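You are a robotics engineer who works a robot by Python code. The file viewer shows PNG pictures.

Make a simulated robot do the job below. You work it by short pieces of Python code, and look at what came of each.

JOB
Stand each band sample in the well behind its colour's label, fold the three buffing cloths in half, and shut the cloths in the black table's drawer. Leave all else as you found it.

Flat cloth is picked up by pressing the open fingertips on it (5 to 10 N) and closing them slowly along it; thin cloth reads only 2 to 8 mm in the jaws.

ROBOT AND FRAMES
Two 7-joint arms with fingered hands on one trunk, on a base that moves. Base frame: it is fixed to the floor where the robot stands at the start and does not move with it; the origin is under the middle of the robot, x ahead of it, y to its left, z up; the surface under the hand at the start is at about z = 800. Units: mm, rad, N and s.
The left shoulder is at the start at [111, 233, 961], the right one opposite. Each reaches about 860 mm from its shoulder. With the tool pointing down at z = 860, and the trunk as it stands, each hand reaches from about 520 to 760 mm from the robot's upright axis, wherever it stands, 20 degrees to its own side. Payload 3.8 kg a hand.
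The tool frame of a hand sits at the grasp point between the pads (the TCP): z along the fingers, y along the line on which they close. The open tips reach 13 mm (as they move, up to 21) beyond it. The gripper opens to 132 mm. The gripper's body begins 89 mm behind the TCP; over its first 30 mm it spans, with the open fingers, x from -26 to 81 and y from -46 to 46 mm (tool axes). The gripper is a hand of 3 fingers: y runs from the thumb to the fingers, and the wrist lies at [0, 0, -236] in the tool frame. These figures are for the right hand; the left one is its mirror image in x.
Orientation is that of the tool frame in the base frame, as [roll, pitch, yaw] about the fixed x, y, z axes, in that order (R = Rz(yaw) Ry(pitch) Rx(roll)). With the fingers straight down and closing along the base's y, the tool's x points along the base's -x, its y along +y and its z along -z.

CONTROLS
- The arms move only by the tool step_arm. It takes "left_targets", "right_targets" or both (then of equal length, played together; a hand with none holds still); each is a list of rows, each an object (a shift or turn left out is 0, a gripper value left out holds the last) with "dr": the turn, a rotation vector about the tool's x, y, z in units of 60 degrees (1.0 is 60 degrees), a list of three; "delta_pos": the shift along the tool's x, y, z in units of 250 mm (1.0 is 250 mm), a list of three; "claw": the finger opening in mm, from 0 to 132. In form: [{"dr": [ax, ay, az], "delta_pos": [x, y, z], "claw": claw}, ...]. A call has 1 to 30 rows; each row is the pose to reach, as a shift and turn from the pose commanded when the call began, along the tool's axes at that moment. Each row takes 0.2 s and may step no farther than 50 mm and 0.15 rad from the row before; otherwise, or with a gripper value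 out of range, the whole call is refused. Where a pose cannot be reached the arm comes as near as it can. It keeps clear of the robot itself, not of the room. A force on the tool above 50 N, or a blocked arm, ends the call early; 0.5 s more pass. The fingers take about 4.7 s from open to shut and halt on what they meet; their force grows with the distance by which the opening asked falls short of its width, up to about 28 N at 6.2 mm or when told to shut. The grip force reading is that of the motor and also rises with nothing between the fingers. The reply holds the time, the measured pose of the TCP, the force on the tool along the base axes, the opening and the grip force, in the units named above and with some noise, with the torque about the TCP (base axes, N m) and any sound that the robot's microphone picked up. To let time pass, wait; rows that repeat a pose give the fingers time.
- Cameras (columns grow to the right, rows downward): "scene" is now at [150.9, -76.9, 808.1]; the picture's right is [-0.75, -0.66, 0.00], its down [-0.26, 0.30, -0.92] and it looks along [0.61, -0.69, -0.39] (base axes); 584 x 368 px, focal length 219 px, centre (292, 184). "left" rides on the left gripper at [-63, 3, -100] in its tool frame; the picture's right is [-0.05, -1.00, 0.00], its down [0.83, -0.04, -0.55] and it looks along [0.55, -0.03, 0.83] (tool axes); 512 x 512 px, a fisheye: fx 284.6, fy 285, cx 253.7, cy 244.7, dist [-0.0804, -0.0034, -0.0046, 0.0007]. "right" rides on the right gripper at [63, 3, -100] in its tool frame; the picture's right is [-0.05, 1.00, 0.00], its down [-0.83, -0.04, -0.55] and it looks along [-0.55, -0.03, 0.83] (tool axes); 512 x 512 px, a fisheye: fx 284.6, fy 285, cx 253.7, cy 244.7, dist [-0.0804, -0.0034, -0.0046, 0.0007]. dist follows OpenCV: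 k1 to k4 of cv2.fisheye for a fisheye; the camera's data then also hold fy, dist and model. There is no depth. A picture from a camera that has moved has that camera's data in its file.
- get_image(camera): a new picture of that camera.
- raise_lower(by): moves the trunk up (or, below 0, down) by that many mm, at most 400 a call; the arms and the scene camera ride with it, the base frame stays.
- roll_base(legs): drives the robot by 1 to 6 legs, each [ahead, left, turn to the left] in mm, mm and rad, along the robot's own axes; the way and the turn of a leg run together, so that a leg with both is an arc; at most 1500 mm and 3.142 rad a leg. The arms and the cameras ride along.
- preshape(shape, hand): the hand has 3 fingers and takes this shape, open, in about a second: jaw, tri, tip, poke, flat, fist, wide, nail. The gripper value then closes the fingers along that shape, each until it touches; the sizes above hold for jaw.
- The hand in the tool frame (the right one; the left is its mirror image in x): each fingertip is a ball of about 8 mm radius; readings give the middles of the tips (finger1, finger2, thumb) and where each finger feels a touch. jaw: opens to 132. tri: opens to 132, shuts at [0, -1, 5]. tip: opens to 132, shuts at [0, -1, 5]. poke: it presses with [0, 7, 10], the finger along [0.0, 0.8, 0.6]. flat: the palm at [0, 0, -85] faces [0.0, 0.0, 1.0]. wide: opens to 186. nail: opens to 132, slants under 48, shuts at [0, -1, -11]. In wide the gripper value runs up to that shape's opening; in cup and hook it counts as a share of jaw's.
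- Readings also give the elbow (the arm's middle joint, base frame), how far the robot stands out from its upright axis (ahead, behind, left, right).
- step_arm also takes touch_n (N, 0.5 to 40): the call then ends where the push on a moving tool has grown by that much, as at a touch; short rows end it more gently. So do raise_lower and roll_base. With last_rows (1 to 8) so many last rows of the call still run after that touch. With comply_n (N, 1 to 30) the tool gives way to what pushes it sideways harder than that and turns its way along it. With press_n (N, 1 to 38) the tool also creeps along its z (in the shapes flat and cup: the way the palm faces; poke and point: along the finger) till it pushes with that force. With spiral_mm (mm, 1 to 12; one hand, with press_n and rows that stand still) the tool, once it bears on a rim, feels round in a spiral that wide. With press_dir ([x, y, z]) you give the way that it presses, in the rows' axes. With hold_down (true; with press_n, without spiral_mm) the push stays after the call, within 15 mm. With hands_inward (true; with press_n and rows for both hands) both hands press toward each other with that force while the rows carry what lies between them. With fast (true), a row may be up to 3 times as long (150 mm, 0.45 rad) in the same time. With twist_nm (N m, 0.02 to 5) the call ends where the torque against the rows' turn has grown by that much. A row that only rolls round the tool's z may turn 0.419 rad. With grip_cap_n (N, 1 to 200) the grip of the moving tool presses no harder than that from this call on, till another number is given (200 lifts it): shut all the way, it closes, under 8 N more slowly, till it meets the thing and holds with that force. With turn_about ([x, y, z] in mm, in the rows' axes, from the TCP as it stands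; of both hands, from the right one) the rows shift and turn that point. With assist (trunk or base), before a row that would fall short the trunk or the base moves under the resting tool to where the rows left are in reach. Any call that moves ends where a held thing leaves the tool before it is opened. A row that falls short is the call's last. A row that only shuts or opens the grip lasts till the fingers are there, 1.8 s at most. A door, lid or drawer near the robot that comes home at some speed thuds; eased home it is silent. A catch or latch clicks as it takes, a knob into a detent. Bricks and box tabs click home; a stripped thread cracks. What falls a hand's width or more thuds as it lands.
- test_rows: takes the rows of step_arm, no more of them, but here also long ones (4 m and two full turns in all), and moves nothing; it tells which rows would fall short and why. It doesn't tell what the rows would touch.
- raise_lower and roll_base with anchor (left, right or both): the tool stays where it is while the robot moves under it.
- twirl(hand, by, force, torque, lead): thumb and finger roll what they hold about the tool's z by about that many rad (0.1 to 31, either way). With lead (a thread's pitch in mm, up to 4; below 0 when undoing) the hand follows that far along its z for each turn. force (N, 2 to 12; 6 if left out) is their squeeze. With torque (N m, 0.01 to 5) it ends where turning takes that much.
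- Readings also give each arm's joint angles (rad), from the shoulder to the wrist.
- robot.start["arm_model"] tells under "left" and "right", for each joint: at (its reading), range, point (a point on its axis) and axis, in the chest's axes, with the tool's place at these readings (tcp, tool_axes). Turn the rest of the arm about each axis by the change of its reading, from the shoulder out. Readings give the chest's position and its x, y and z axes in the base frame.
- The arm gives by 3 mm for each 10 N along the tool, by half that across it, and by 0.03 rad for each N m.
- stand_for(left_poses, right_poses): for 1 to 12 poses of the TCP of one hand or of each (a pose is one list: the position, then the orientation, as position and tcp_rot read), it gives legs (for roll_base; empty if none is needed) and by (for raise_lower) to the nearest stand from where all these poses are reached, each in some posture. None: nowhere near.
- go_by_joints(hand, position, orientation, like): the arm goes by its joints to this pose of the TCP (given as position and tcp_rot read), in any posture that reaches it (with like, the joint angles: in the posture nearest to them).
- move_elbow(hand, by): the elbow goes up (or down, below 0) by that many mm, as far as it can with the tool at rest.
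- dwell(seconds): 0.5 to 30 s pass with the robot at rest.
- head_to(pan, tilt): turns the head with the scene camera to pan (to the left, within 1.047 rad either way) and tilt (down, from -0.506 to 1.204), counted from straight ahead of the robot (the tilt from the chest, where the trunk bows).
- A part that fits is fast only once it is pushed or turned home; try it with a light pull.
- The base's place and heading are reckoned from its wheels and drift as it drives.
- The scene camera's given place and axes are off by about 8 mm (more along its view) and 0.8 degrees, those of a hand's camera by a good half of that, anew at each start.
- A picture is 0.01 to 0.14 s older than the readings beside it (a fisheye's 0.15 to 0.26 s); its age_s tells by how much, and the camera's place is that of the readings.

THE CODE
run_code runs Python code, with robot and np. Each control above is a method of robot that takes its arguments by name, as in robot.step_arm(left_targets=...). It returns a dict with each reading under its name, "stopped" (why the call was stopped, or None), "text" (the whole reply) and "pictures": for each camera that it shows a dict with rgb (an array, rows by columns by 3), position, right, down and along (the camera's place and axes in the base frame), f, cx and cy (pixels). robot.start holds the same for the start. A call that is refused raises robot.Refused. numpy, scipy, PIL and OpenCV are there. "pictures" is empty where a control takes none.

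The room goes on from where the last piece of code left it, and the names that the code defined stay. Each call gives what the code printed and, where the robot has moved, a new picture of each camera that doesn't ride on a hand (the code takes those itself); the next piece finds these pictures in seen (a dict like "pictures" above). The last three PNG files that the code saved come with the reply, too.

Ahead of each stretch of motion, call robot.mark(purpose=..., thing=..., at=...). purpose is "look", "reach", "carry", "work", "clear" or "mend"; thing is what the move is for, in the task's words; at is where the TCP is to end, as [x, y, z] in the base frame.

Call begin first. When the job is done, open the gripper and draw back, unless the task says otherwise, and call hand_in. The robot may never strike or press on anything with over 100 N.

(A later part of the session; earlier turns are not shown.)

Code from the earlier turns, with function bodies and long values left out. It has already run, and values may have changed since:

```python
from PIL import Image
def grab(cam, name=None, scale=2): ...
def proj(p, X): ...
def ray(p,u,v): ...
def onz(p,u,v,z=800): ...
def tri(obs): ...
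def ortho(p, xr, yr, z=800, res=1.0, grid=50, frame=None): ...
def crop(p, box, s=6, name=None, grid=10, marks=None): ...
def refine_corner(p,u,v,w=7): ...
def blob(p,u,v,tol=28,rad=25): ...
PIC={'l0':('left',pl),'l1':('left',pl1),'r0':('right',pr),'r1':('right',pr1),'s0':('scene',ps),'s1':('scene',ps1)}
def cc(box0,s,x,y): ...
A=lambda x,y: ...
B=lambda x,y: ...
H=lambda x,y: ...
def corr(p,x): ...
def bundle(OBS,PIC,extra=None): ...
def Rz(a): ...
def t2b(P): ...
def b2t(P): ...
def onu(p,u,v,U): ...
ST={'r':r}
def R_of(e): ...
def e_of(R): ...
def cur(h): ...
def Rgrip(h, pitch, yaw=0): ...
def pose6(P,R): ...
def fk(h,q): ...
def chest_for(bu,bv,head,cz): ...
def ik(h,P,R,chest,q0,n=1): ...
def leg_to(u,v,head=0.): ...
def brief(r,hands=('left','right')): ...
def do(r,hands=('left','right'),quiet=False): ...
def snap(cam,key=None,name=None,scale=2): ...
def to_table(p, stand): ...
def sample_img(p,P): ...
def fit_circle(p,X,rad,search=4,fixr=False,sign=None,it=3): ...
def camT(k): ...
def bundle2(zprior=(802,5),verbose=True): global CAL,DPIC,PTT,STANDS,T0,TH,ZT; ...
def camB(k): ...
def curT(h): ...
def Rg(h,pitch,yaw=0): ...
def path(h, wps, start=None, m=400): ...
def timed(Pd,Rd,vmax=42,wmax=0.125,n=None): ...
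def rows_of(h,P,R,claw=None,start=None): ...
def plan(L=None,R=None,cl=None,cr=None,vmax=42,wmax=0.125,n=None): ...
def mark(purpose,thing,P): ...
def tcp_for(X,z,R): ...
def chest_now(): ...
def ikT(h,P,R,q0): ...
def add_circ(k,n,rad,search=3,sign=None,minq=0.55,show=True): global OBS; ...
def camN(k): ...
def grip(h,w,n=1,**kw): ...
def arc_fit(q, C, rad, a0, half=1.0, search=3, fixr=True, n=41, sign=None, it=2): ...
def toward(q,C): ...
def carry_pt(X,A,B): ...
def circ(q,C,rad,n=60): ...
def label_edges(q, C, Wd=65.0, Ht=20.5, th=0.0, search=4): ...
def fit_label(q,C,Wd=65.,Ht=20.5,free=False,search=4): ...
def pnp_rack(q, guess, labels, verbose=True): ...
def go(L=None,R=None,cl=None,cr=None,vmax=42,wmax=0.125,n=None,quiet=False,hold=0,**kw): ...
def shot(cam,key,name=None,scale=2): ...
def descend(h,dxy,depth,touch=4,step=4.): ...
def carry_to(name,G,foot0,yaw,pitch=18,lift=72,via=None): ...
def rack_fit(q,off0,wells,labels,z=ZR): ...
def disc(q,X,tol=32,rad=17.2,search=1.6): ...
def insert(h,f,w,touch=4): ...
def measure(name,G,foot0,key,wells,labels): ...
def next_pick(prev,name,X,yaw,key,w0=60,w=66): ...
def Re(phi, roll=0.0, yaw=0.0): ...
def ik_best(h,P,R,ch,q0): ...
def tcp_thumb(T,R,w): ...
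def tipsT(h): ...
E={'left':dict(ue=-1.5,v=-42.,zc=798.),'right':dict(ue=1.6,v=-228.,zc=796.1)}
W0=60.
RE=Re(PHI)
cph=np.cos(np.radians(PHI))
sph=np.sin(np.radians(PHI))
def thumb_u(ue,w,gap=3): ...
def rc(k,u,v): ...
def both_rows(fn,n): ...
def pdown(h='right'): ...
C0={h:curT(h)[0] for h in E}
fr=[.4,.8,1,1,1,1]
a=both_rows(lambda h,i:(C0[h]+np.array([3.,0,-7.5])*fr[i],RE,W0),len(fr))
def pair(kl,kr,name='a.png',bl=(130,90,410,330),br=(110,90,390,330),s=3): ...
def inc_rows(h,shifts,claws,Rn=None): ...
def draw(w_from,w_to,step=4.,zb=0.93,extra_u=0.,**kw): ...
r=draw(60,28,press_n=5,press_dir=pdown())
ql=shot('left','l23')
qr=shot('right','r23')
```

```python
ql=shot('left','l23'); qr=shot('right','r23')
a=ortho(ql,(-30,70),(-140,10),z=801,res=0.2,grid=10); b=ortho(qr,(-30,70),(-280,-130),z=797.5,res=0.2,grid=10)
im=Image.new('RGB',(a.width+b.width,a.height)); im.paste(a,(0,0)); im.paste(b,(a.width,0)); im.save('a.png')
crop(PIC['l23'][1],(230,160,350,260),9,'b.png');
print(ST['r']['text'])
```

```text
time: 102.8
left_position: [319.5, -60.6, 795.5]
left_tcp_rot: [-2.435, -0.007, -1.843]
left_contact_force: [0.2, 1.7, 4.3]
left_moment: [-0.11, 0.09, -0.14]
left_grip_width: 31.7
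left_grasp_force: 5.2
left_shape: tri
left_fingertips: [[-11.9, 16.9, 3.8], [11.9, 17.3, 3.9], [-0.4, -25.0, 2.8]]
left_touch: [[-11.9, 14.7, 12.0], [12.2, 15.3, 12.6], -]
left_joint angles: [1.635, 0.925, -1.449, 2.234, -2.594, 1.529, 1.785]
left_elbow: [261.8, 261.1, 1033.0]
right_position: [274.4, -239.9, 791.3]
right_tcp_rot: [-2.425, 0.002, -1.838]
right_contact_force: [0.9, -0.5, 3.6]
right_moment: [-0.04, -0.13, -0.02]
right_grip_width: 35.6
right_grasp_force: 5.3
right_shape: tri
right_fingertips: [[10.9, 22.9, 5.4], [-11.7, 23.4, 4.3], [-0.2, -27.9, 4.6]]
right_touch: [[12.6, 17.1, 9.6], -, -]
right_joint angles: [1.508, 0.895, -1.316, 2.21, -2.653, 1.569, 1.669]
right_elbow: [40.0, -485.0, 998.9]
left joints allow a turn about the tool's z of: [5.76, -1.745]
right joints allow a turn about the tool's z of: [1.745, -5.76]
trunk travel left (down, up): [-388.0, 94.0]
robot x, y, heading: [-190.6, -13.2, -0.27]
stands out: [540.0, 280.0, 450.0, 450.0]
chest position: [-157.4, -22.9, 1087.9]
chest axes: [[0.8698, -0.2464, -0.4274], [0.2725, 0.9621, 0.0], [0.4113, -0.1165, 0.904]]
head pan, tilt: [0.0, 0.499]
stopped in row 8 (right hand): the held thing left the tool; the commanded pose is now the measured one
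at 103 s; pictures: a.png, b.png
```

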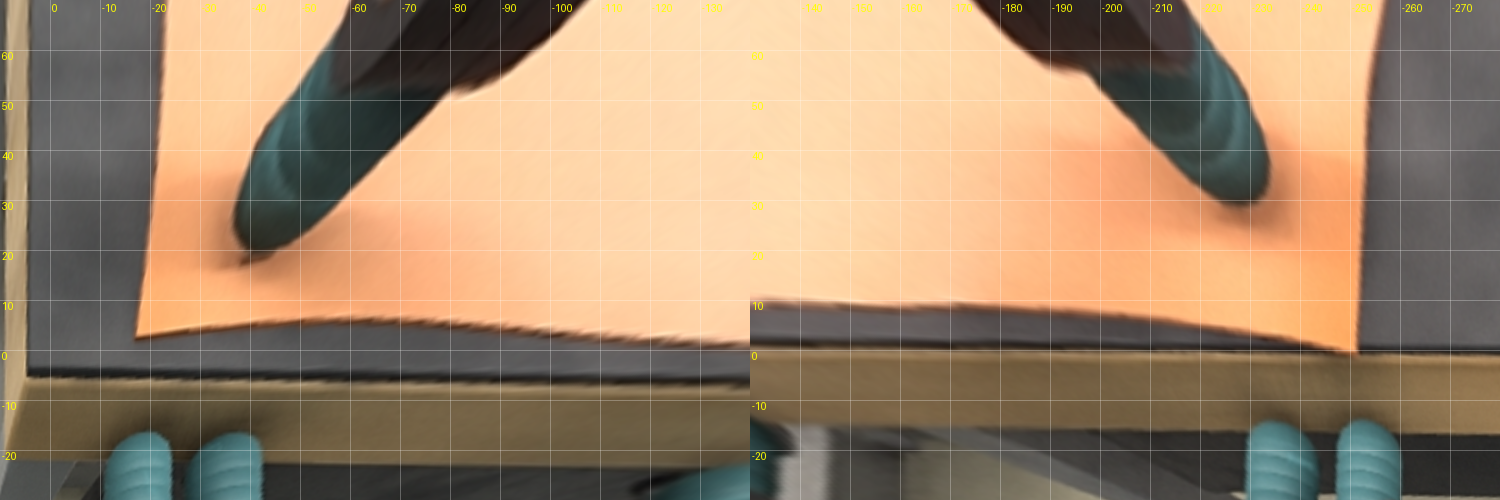

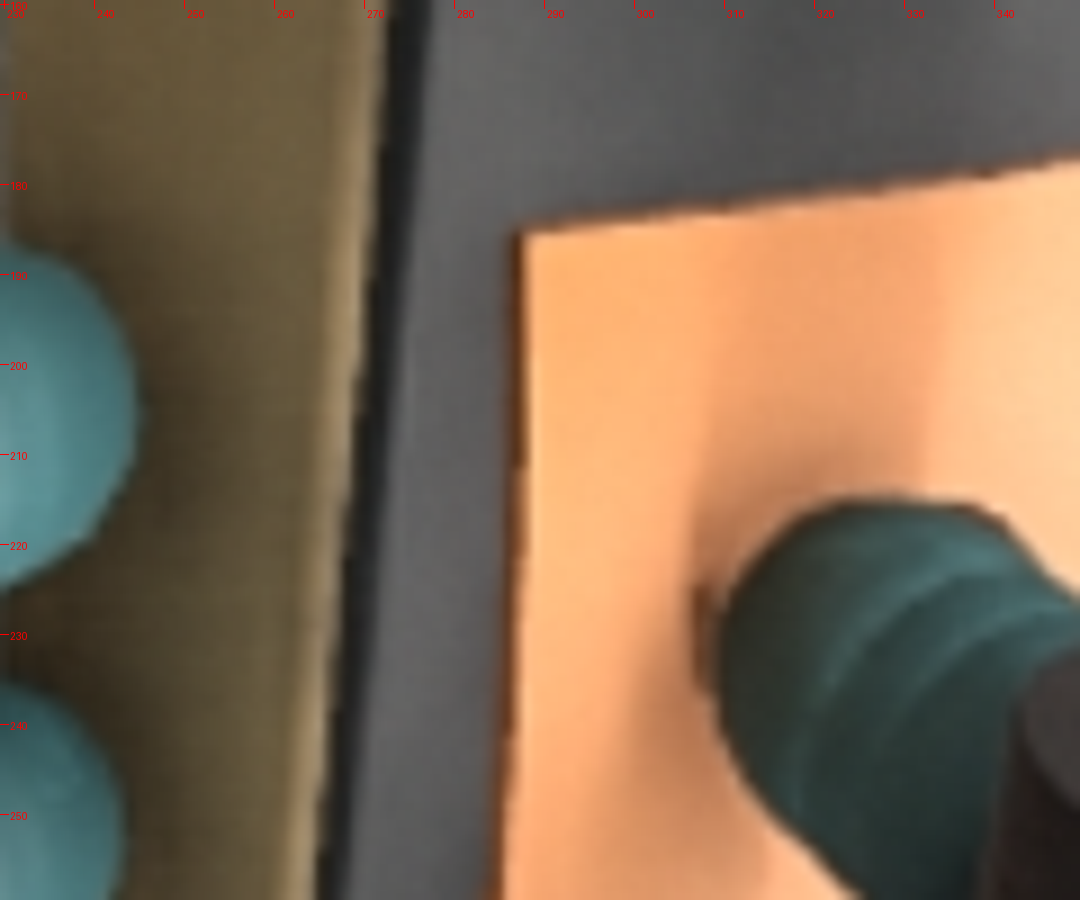

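```python
def draw2(spec,**kw):
    a={}
    for h,(pre,ws,w0) in spec.items():
        sh=[[-pre/2,0,0],[-pre,0,0]]+[[-pre-(w0-w)/2*cph,0,(w0-w)/2*sph*.9] for w in ws]
        a[h+'_targets']=inc_rows(h,sh,[w0,w0]+list(ws))
    return do(robot.step_arm(**a,**kw))
r=draw2({'left':(5,[24,20,16],28),'right':(7,[24,20,16],28)},press_n=5,press_dir=pdown())
print(r['left_fingertips'],r['right_fingertips'],r.get('left_touch'),r.get('right_touch')); print(tipsT('left'),tipsT('right'))
ql=shot('left','l24'); qr=shot('right','r24'); pair('l24','r24')
```

```text
t 103.7 stopped: stopped in row 2 (left hand): the held thing left the tool; the commanded pose is now the measured one
  left T [  1.  -42.6 797.1] rot [-2.43  -0.007 -1.843] F [0.0, 1.8, 2.8] M [-0.1, 0.1, -0.13] w 27.0 gf 5.2 q [ 1.63  0.92 -1.44  2.24 -2.6   1.54  1.79] el [-140.  252. 1033.]
  right T [   5.7 -227.1  792.5] rot [-2.419  0.002 -1.84 ] F [0.1, 0.0, 3.3] M [-0.05, -0.13, -0.02] w 33.1 gf 4.9 q [ 1.5   0.89 -1.31  2.22 -2.66  1.58  1.67] el [-154. -525.  998.]
  >> left joints allow a turn about the tool's z of: [5.76, -1.745]
  >> right joints allow a turn about the tool's z of: [1.745, -5.76]
  >> stopped in row 2 (left hand): the held thing left the tool; the commanded pose is now the measured one
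[[-11.9, 16.9, 3.8], [11.8, 17.2, 4.5], [-1.2, -23.1, 3.7]] [[12.2, 21.0, 4.0], [-12.8, 19.5, 3.1], [0.0, -24.4, 2.9]] [[-10.9, 12.8, 9.7], [12.1, 13.9, 10.8], None] [[12.5, 16.0, 9.2], None, None]
[[ -9.354 -30.754 783.103]
 [ -9.129 -54.459 782.543]
 [ 20.871 -41.278 809.374]] [[  -7.371 -239.271  775.587]
 [  -6.911 -214.273  777.304]
 [  25.922 -227.04   806.461]]
at 104 s; pictures: scene, a.png
```

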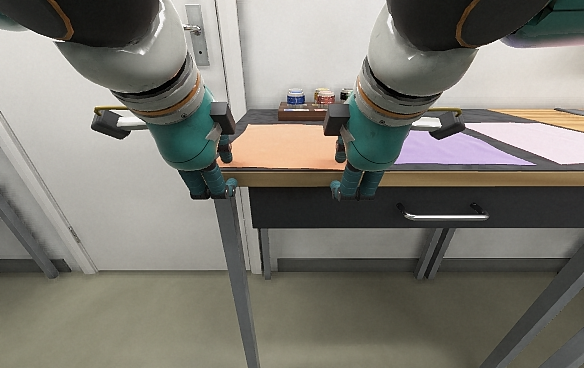

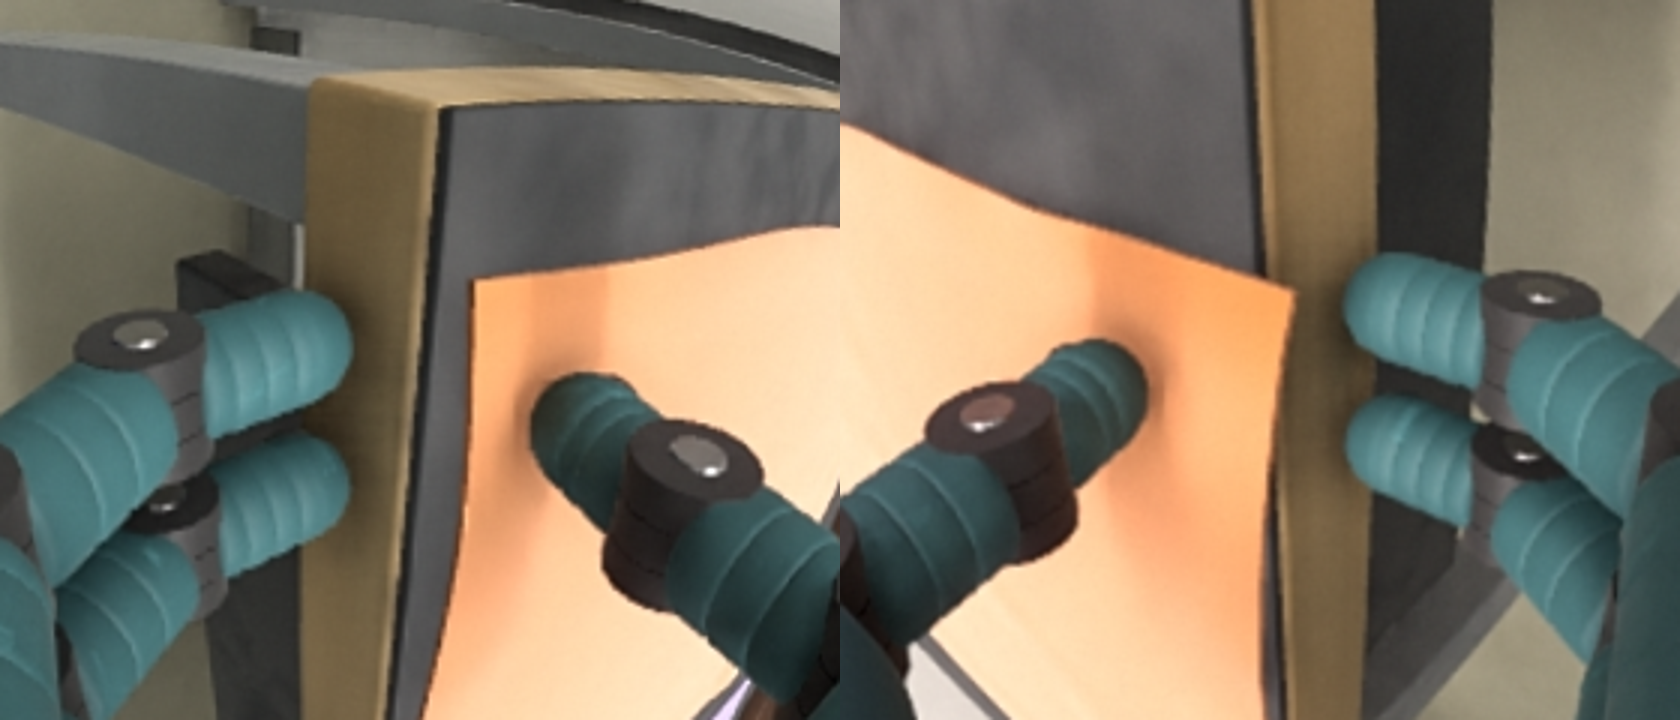

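```python
def drag(spec,n=5,**kw):
    a={}
    for h,(d,w,dz) in spec.items():
        a[h+'_targets']=inc_rows(h,[[-d*(i+1)/n,0,dz] for i in range(n)],[w]*n)
    return do(robot.step_arm(**a,**kw))
r=drag({'left':(15,32,-1.8),'right':(16,37,-1.8)},press_n=6,press_dir=pdown())
print(r['left_fingertips'],r['right_fingertips'],r.get('left_touch'),r.get('right_touch')); print(tipsT('left'),tipsT('right'))
ql=shot('left','l25'); qr=shot('right','r25'); pair('l25','r25')
```

```text
t 105.2 stopped: None
  left T [-11.1 -42.2 795.1] rot [-2.421 -0.009 -1.841] F [4.7, -0.2, 6.5] M [-0.13, 0.01, -0.15] w 33.5 gf 0.1 q [ 1.62  0.92 -1.45  2.28 -2.63  1.57  1.82] el [-141.  252. 1027.]
  right T [  -8.6 -227.2  789.7] rot [-2.418  0.002 -1.838] F [2.5, 0.2, 4.8] M [-0.05, -0.16, 0.02] w 39.2 gf 0.1 q [ 1.48  0.89 -1.32  2.26 -2.69  1.61  1.7 ] el [-155. -526.  993.]
  >> left joints allow a turn about the tool's z of: [5.76, -1.571]
  >> right joints allow a turn about the tool's z of: [1.571, -5.76]
[[-11.6, 24.5, 5.4], [11.6, 25.0, 4.8], [-1.1, -27.8, 5.2]] [[12.1, 26.2, 4.9], [-11.7, 25.8, 4.5], [1.0, -31.7, 4.0]] None None
[[-25.951 -30.79  774.773]
 [-26.681 -53.989 775.103]
 [ 13.234 -40.908 809.525]] [[ -24.918 -239.347  768.657]
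 [ -24.997 -215.549  769.269]
 [  17.825 -228.121  807.688]]
at 105 s; pictures: scene, a.png
```

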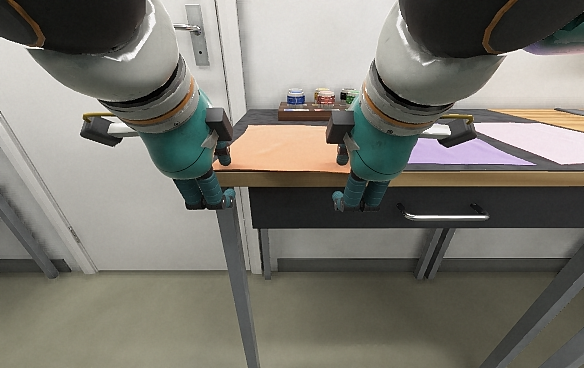

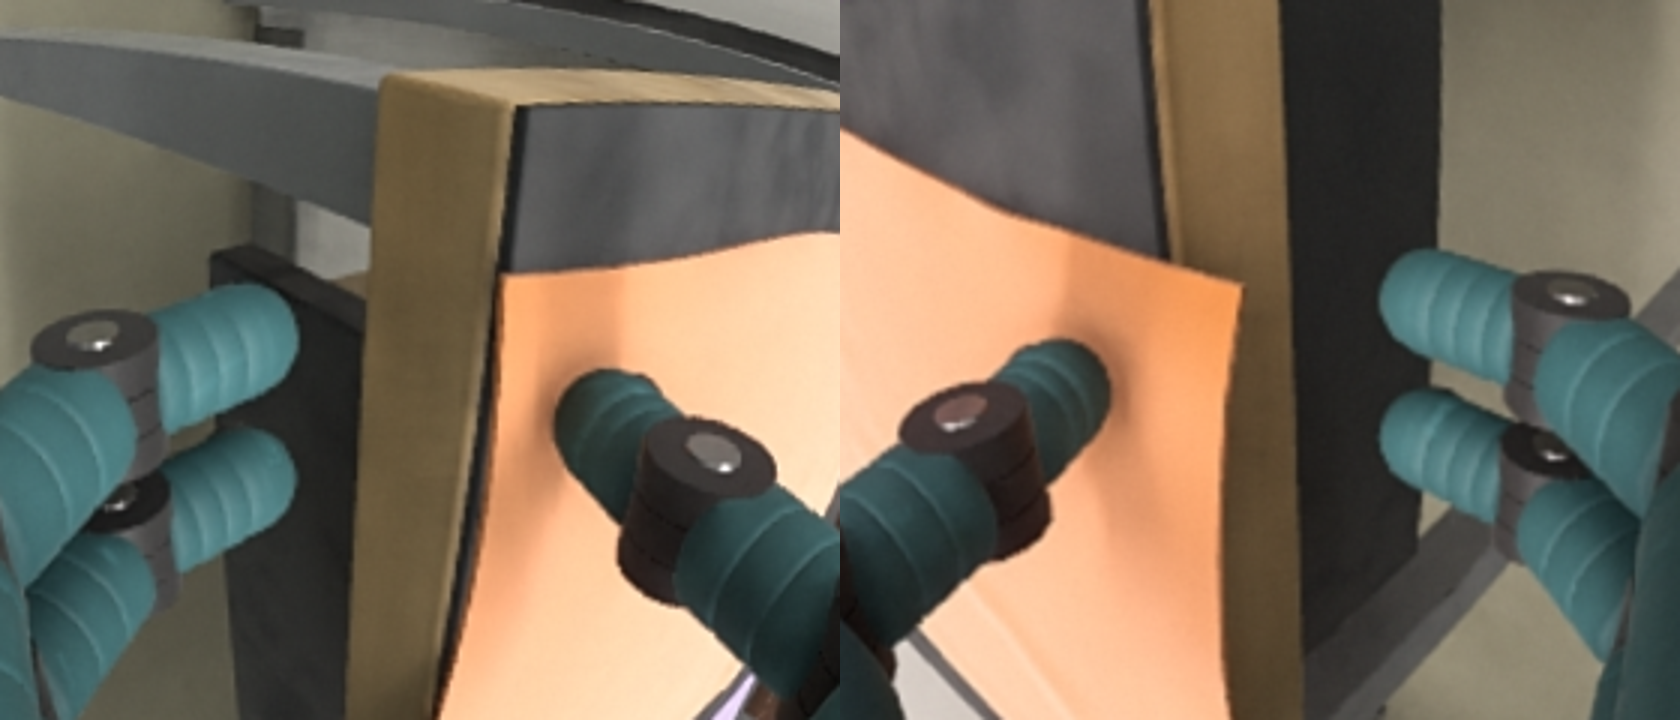

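```python
mark("mend","orange buffing cloth",curT('left')[0]+[13,0,0])
do(robot.step_arm(left_targets=inc_rows('left',[[3,0,6],[10,0,8],[16,0,6],[16,0,2]],[32]*4)),quiet=True)
r=do(robot.step_arm(left_targets=inc_rows('left',[[0,0,-1],[0,0,-2],[0,0,-2]],[32]*3),press_n=5,press_dir=pdown('left')),hands=['left']); print(tipsT('left'))
ql=shot('left','l26')
mark("work","orange buffing cloth",[100,-228,812])
TL=tipsT('left')[2]; TR=tipsT('right')[2]
r=drag({'left':(TL[0]-8+1,32,0),'right':(TR[0]-11.5,37,0)},n=7,press_n=5,press_dir=pdown())
print(r['left_fingertips'],r['right_fingertips'],r.get('left_touch'),r.get('right_touch')); print(tipsT('left'),tipsT('right'))
ql=shot('left','l27'); qr=shot('right','r27'); pair('l27','r27')
```

```text
t 107.7 stopped: None
  left T [  2.  -43.1 794.9] rot [-2.426 -0.009 -1.845] F [-1.0, 0.1, 5.5] M [-0.15, -0.04, -0.18] w 34.6 gf 0.2 q [ 1.62  0.92 -1.44  2.23 -2.61  1.53  1.78] el [-140.  252. 1029.]
  >> left joints allow a turn about the tool's z of: [5.76, -1.745]
[[-12.88  -31.637 774.647]
 [-13.702 -54.833 774.981]
 [ 26.352 -43.505 810.074]]
t 109.6 stopped: None
  left T [-14.1 -42.4 796. ] rot [-2.423 -0.007 -1.841] F [4.2, -0.3, 5.7] M [-0.12, 0.02, -0.13] w 32.4 gf 0.0 q [ 1.61  0.92 -1.44  2.29 -2.63  1.59  1.81] el [-141.  253. 1024.]
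  right T [ -11.1 -226.8  791.2] rot [-2.417  0.002 -1.84 ] F [1.4, -0.9, 5.3] M [-0.04, -0.17, 0.0] w 36.7 gf 0.1 q [ 1.49  0.89 -1.32  2.27 -2.68  1.62  1.7 ] el [-155. -526.  993.]
  >> left joints allow a turn about the tool's z of: [5.76, -1.571]
  >> right joints allow a turn about the tool's z of: [1.571, -5.76]
[[-11.6, 24.5, 5.4], [11.6, 25.0, 4.8], [-0.1, -25.2, 4.4]] [[12.1, 26.2, 4.9], [-11.7, 25.8, 4.5], [-0.3, -26.9, 4.1]] None None
[[-29.042 -30.977 775.726]
 [-29.772 -54.177 776.01 ]
 [  7.73  -42.177 809.277]] [[ -27.433 -238.873  770.141]
 [ -27.464 -215.074  770.753]
 [  11.762 -226.436  805.961]]
at 110 s; pictures: scene, a.png
```

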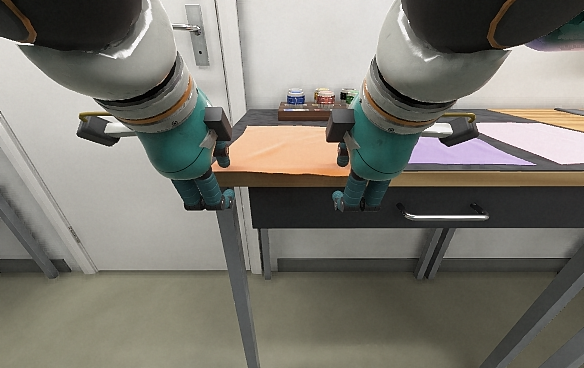

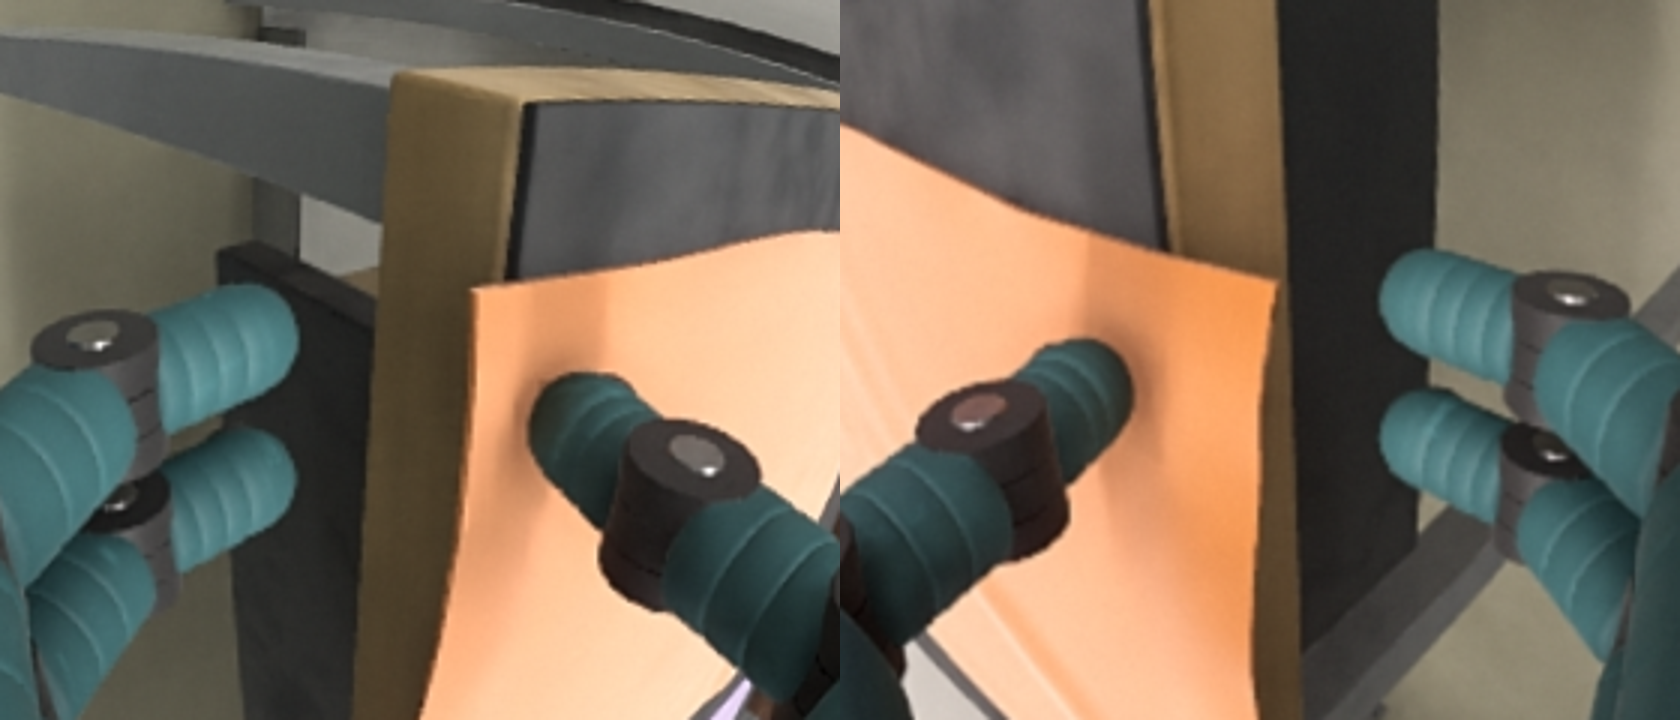

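```python
def close_under(spec,n=9,**kw):
    a={}
    for h,(du,dz,w0) in spec.items():
        fr=np.arange(1,n+1)/n; a[h+'_targets']=inc_rows(h,[[du*f,0,dz*f] for f in fr],list(w0*(1-fr)))
        a[h+'_targets']+=a[h+'_targets'][-1:]*2
    return do(robot.step_arm(**a,**kw))
r=close_under({'left':(3.,10.,32),'right':(4.5,11.5,37)},press_n=4,press_dir=pdown())
print(r['left_fingertips'],r['right_fingertips'],r.get('left_touch'),r.get('right_touch')); print(tipsT('left'),tipsT('right'))
ql=shot('left','l28'); qr=shot('right','r28'); pair('l28','r28')
```

```text
t 112.3 stopped: None
  left T [-14.5 -42.4 803.2] rot [-2.429 -0.007 -1.842] F [2.0, 0.6, 2.0] M [-0.11, 0.08, -0.15] w 0.4 gf 27.9 q [ 1.62  0.92 -1.42  2.29 -2.6   1.59  1.8 ] el [-141.  253. 1029.]
  right T [  -8.8 -227.4  801.8] rot [-2.421  0.002 -1.839] F [-2.8, 0.6, 4.6] M [-0.06, -0.15, -0.05] w 0.0 gf 5.3 q [ 1.5   0.9  -1.3   2.27 -2.65  1.63  1.69] el [-153. -526.  998.]
  >> left joints allow a turn about the tool's z of: [5.76, -1.745]
  >> right joints allow a turn about the tool's z of: [1.745, -5.76]
[[-12.2, -0.3, 5.7], [11.8, 0.3, 4.4], [0.5, -15.5, 4.0]] [[11.7, 3.1, 6.2], [-12.2, 2.9, 6.0], [0.4, -13.0, 3.9]] None [[13.7, -0.2, 12.1], None, None]
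[[-10.506 -30.219 798.998]
 [-11.792 -54.215 799.757]
 [ -0.107 -42.832 810.311]] [[  -7.042 -239.068  795.072]
 [  -7.114 -215.169  795.402]
 [   3.496 -227.753  807.446]]
at 113 s; pictures: scene, a.png
```

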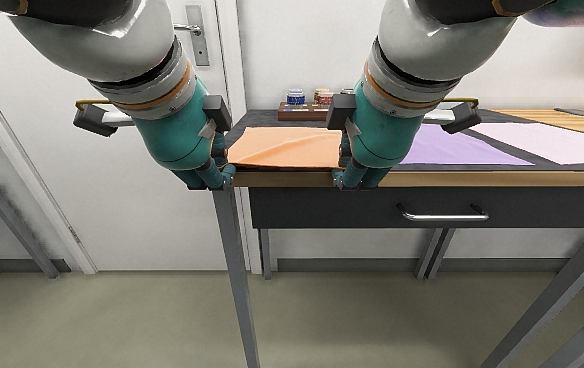

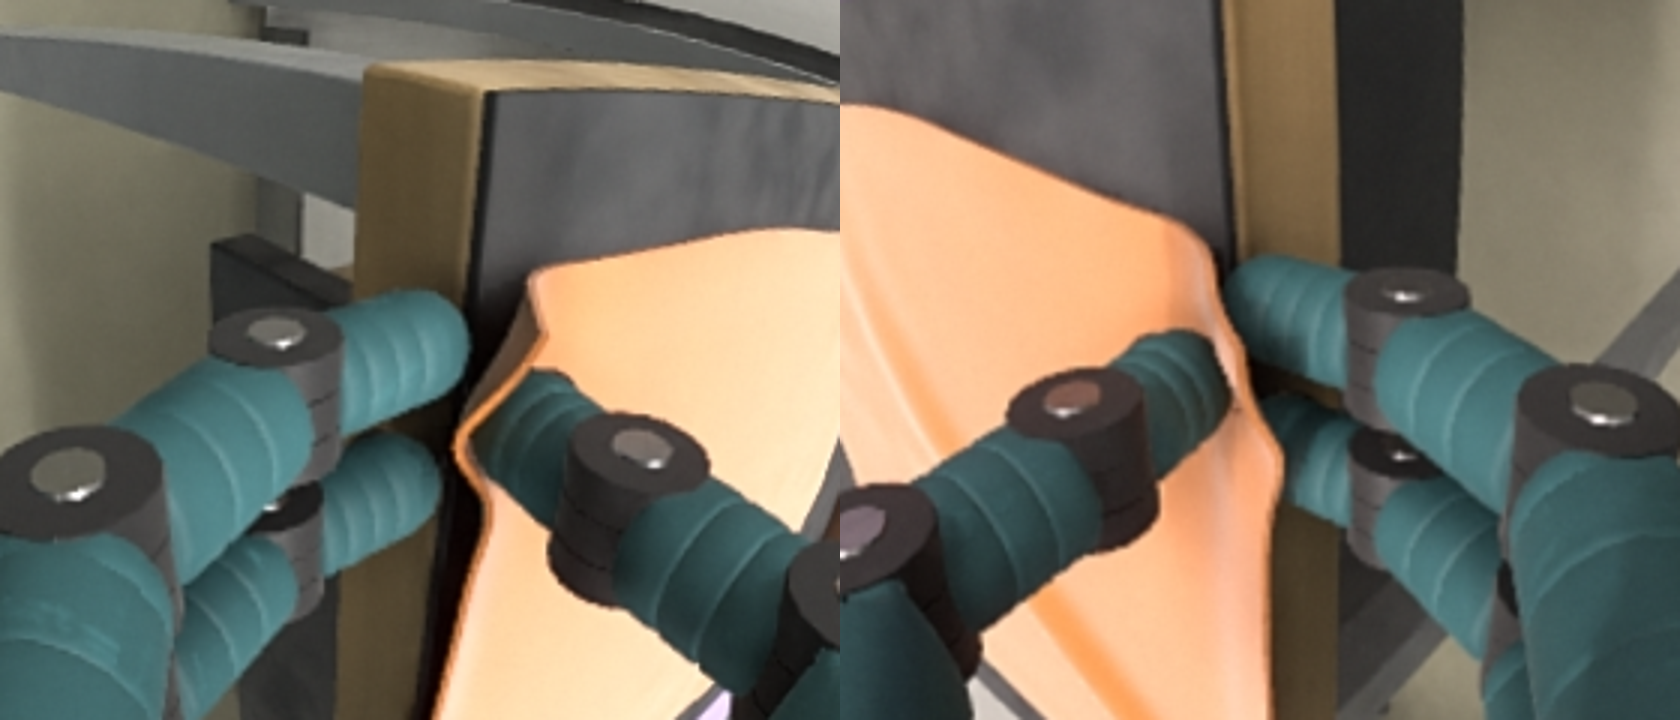

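```python
r=do(robot.step_arm(left_targets=inc_rows('left',[[-3,0,2],[-7,0,6],[-12,0,11],[-16,0,15],[-16,0,15]],[0]*5),right_targets=inc_rows('right',[[-3,0,2],[-8,0,6],[-13,0,11],[-18,0,15],[-18,0,15]],[0]*5)),quiet=True)
r=do(robot.dwell(seconds=0.5))
print(r['left_fingertips'],r['right_fingertips'],r.get('left_touch'),r.get('right_touch')); print(tipsT('left'),tipsT('right'))
ql=shot('left','l29'); qr=shot('right','r29'); pair('l29','r29')
```

```text
t 115.3 stopped: None
  left T [-29.9 -43.3 817.3] rot [-2.431 -0.007 -1.843] F [-0.5, -1.3, 0.1] M [-0.1, 0.11, -0.18] w 0.0 gf 28.1 q [ 1.63  0.92 -1.4   2.36 -2.57  1.66  1.82] el [-140.  252. 1033.]
  right T [ -26.1 -226.7  815.3] rot [-2.423  0.004 -1.839] F [0.1, 2.9, 0.2] M [-0.06, -0.1, -0.01] w 0.0 gf 17.6 q [ 1.51  0.9  -1.28  2.34 -2.62  1.7   1.71] el [-153. -525. 1001.]
[[-12.0, -3.3, 3.6], [12.5, -2.3, 3.4], [-0.2, -9.2, 2.2]] [[12.2, 1.9, 5.1], [-12.0, 2.2, 5.0], [1.0, -8.4, 4.3]] None None
[[-25.03  -31.276 816.64 ]
 [-25.924 -55.779 816.311]
 [-21.474 -43.042 821.632]] [[ -24.095 -238.861  810.161]
 [ -24.478 -214.662  810.136]
 [ -16.911 -227.663  817.589]]
at 116 s; pictures: scene, a.png
```

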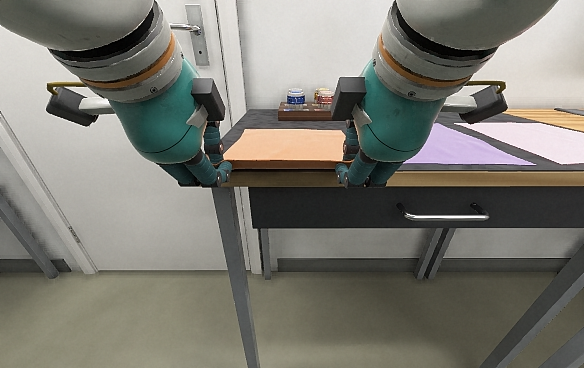

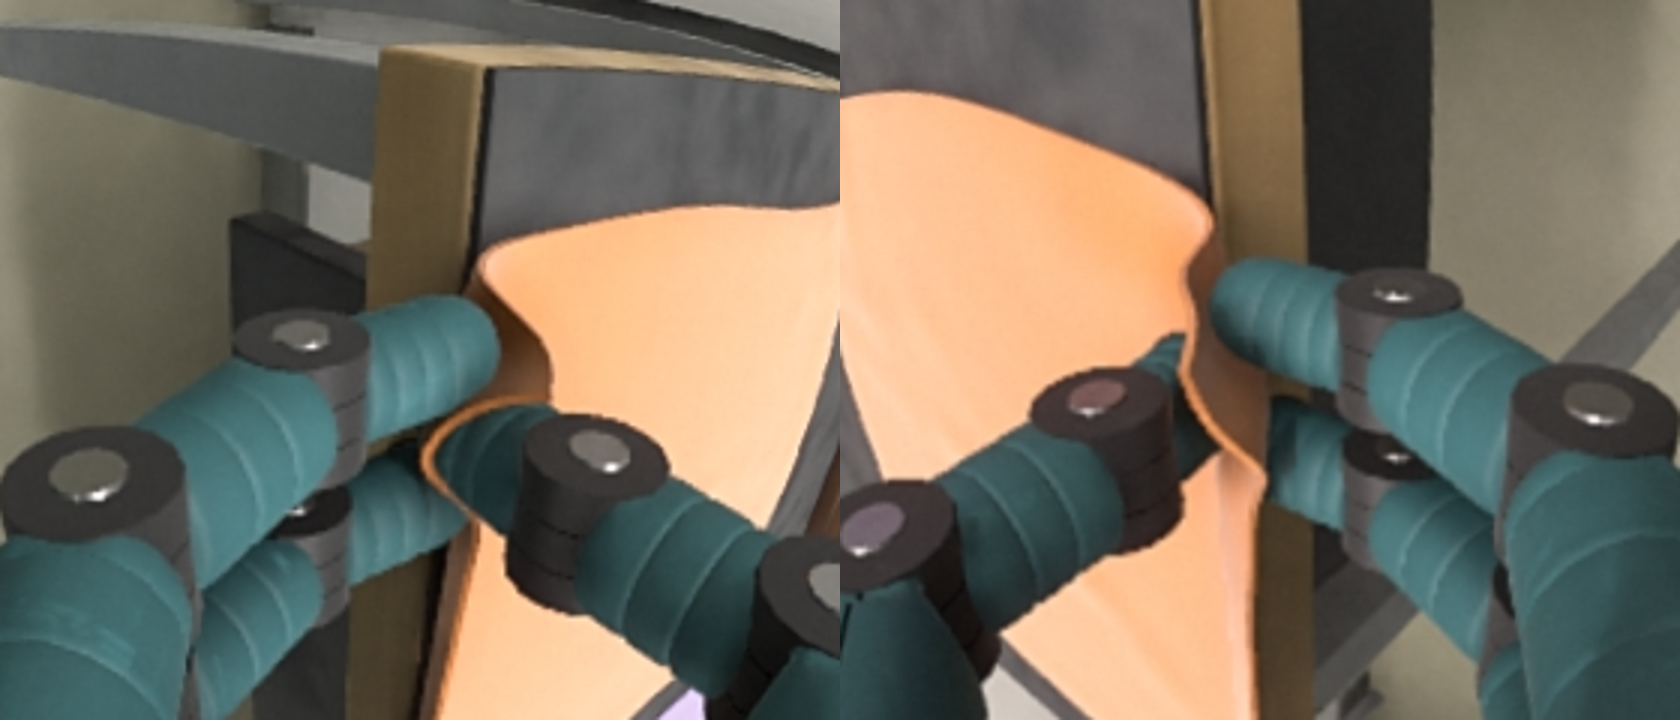

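```python
ortho(ql,(-40,280),(-300,40),z=800.6,res=0.4,grid=20).save('a.png'); ortho(qr,(-40,280),(-300,40),z=797.3,res=0.4,grid=20).save('b.png')
qs=shot('scene','s29'); ortho(qs,(-40,320),(-300,40),z=799.5,res=0.4,grid=20).save('c.png')
```

```text
at 116 s; pictures: a.png, b.png, c.png
```

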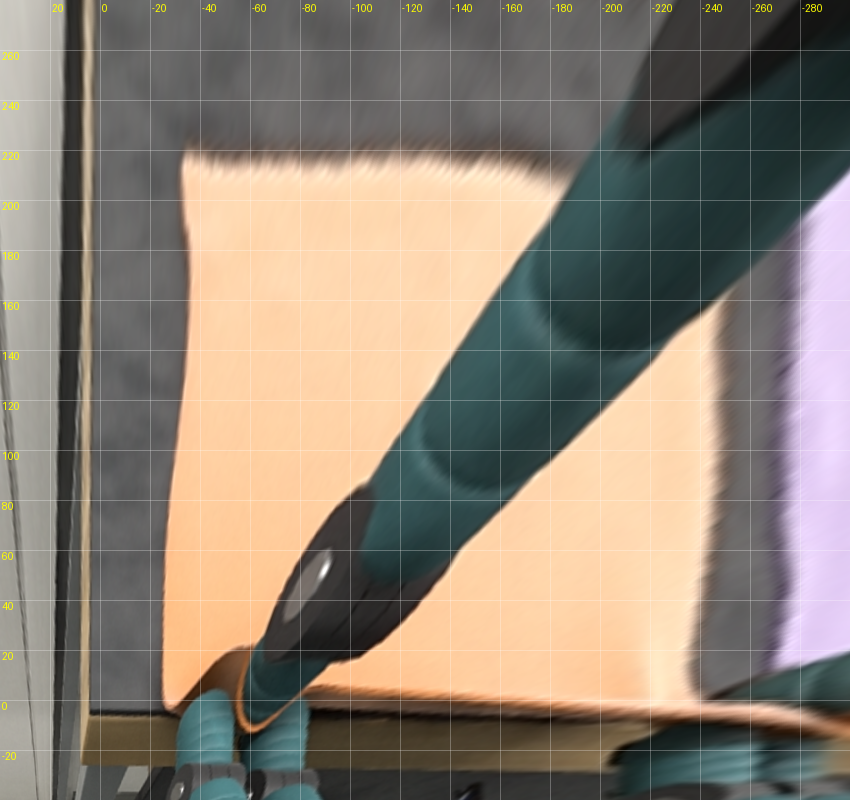

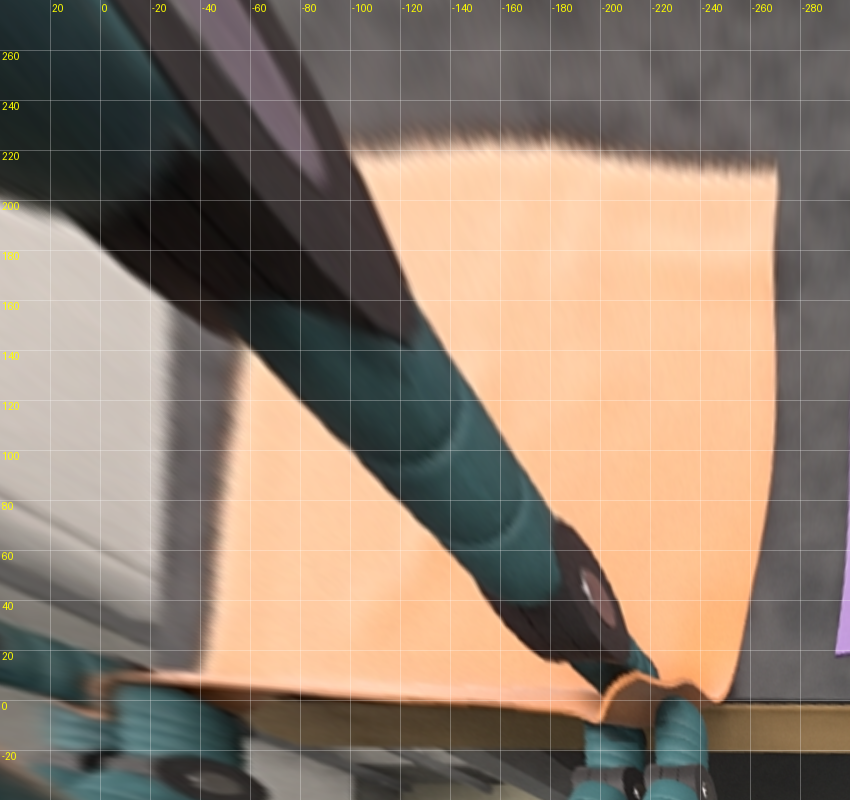

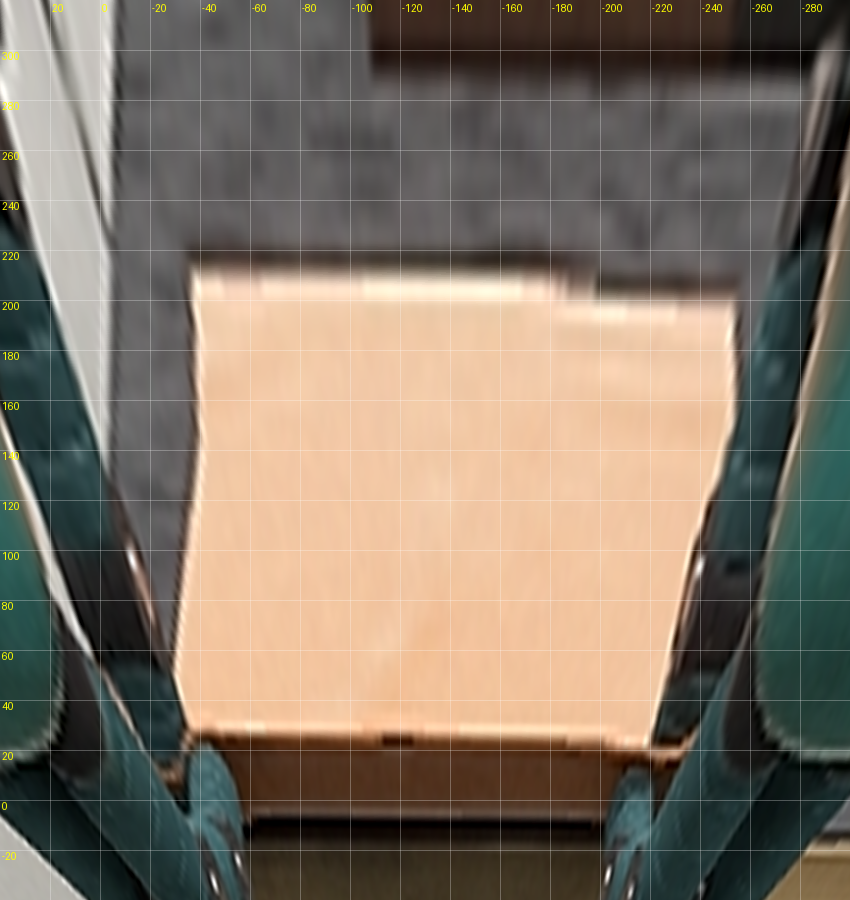

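```python
print('drawer corner',tri([(camN('l20'),*H(326,286)),(camN('l21'),*H(366,363))]))
def pinch_pt(h): P,R=curT(h); return P+R@[0,-4,4.]
def tcp_pinch(X,R): return np.array(X,float)-R@[0,-4,4.]
PL=pinch_pt('left'); PR=pinch_pt('right'); print(PL,PR)
R1=Re(15)
def wp(X,phi): R=Re(phi); return (tcp_pinch(X,R),R)
a=plan(L=[wp(PL+[-25,-2.5,5],35),wp(PL+[-114,-2.5,12],15)],R=[wp(PR+[-25,2.5,5],35),wp(PR+[-112,2.5,12],15)],vmax=16,cl=0,cr=0)
t=robot.test_rows(**a)['text']; print(len(a['left_targets']),t); assert t.startswith('every')
do(robot.step_arm(**a),quiet=True); r=do(robot.dwell(seconds=0.5))
ql=shot('left','l30'); qr=shot('right','r30')
pair('l30','r30','a.png',(0,0,512,512),(0,0,512,512),2)
a=ortho(ql,(-60,180),(-300,40),z=800.6,res=0.4,grid=20); b=ortho(qr,(-60,180),(-300,40),z=797.3,res=0.4,grid=20)
im=Image.new('RGB',(a.width+b.width,a.height)); im.paste(a,(0,0)); im.paste(b,(a.width,0)); im.save('b.png')
```

```text
drawer corner (array([ 37.171, -66.82 , 658.412]), [0.40584277887032555, 0.405842778870316])
[-24.241 -43.275 816.877] [ -20.424 -226.666  814.922]
10 every row is in reach
left fingertips at the last pose, as now bent (base frame): [[186.0, -14.0, 829.0], [178.0, -36.0, 830.0], [188.0, -27.0, 832.0]]
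right fingertips at the last pose, as now bent (base frame): [[133.0, -210.0, 824.0], [139.0, -187.0, 825.0], [145.0, -201.0, 827.0]]
t 118.8 stopped: None
  left T [-143.3  -45.7  832.5] rot [-2.88   0.002 -1.841] F [-0.4, -2.4, 0.2] M [-0.07, 0.07, -0.08] w 0.0 gf 28.1 q [ 1.68  0.91 -1.22  2.46 -1.95  1.71  1.89] el [-132.  244. 1050.]
  right T [-138.1 -224.2  829.7] rot [-2.883  0.    -1.84 ] F [0.6, 3.0, -0.2] M [-0.05, -0.07, 0.02] w 0.0 gf 27.9 q [ 1.59  0.89 -1.14  2.44 -1.98  1.76  1.82] el [-140. -517. 1027.]
at 119 s; pictures: scene, b.png
```

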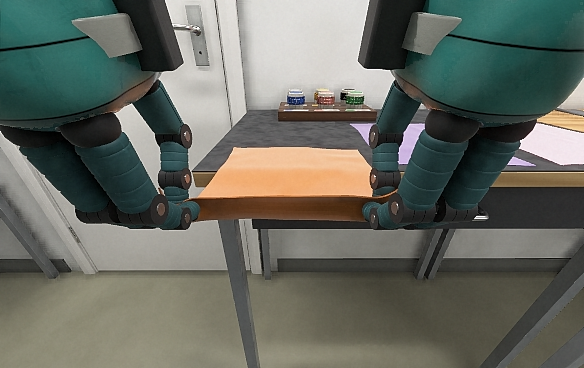

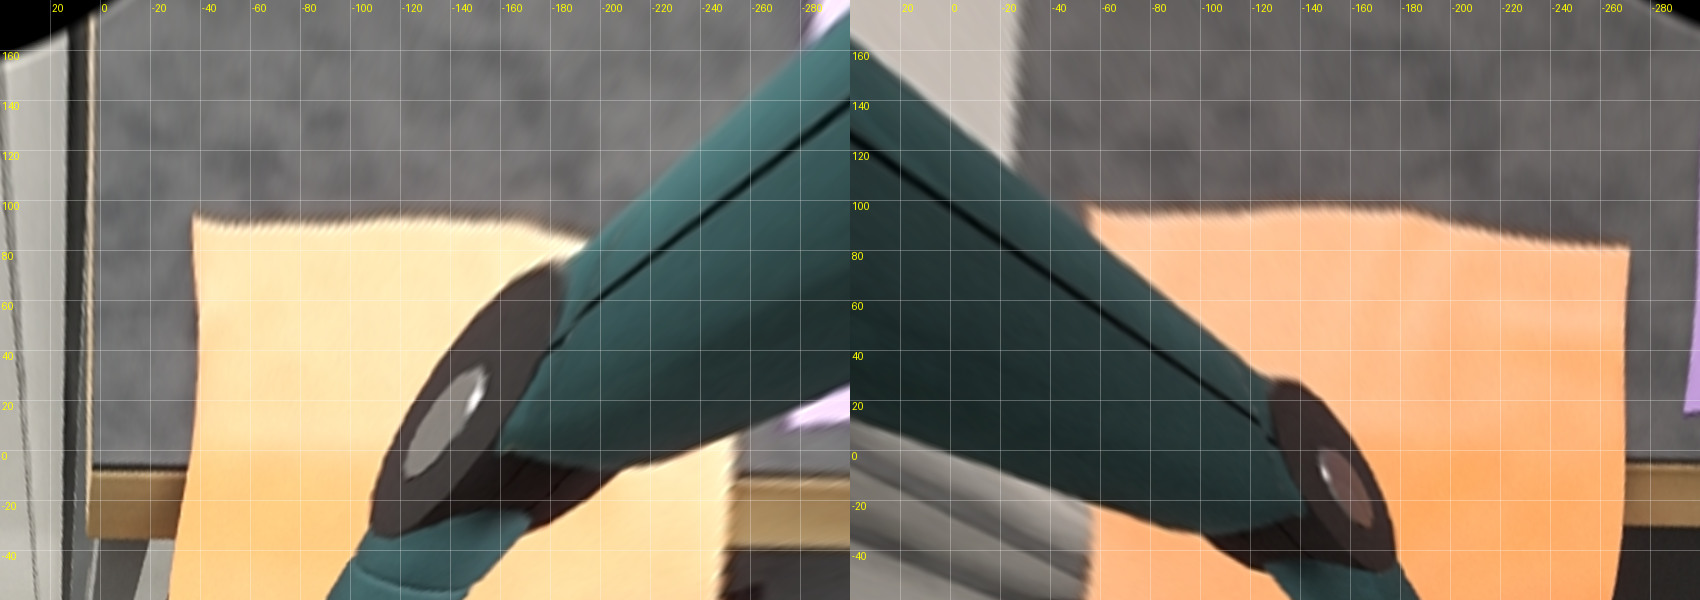

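```python
pair('l30','r30','c.png',(40,40,500,400),(10,40,470,400),2) if False else None
crop(PIC['l30'][1],(100,60,460,400),3,'c.png',grid=0); crop(PIC['r30'][1],(50,60,410,400),3,'d.png',grid=0);
```

```text
at 119 s; pictures: c.png, d.png
```

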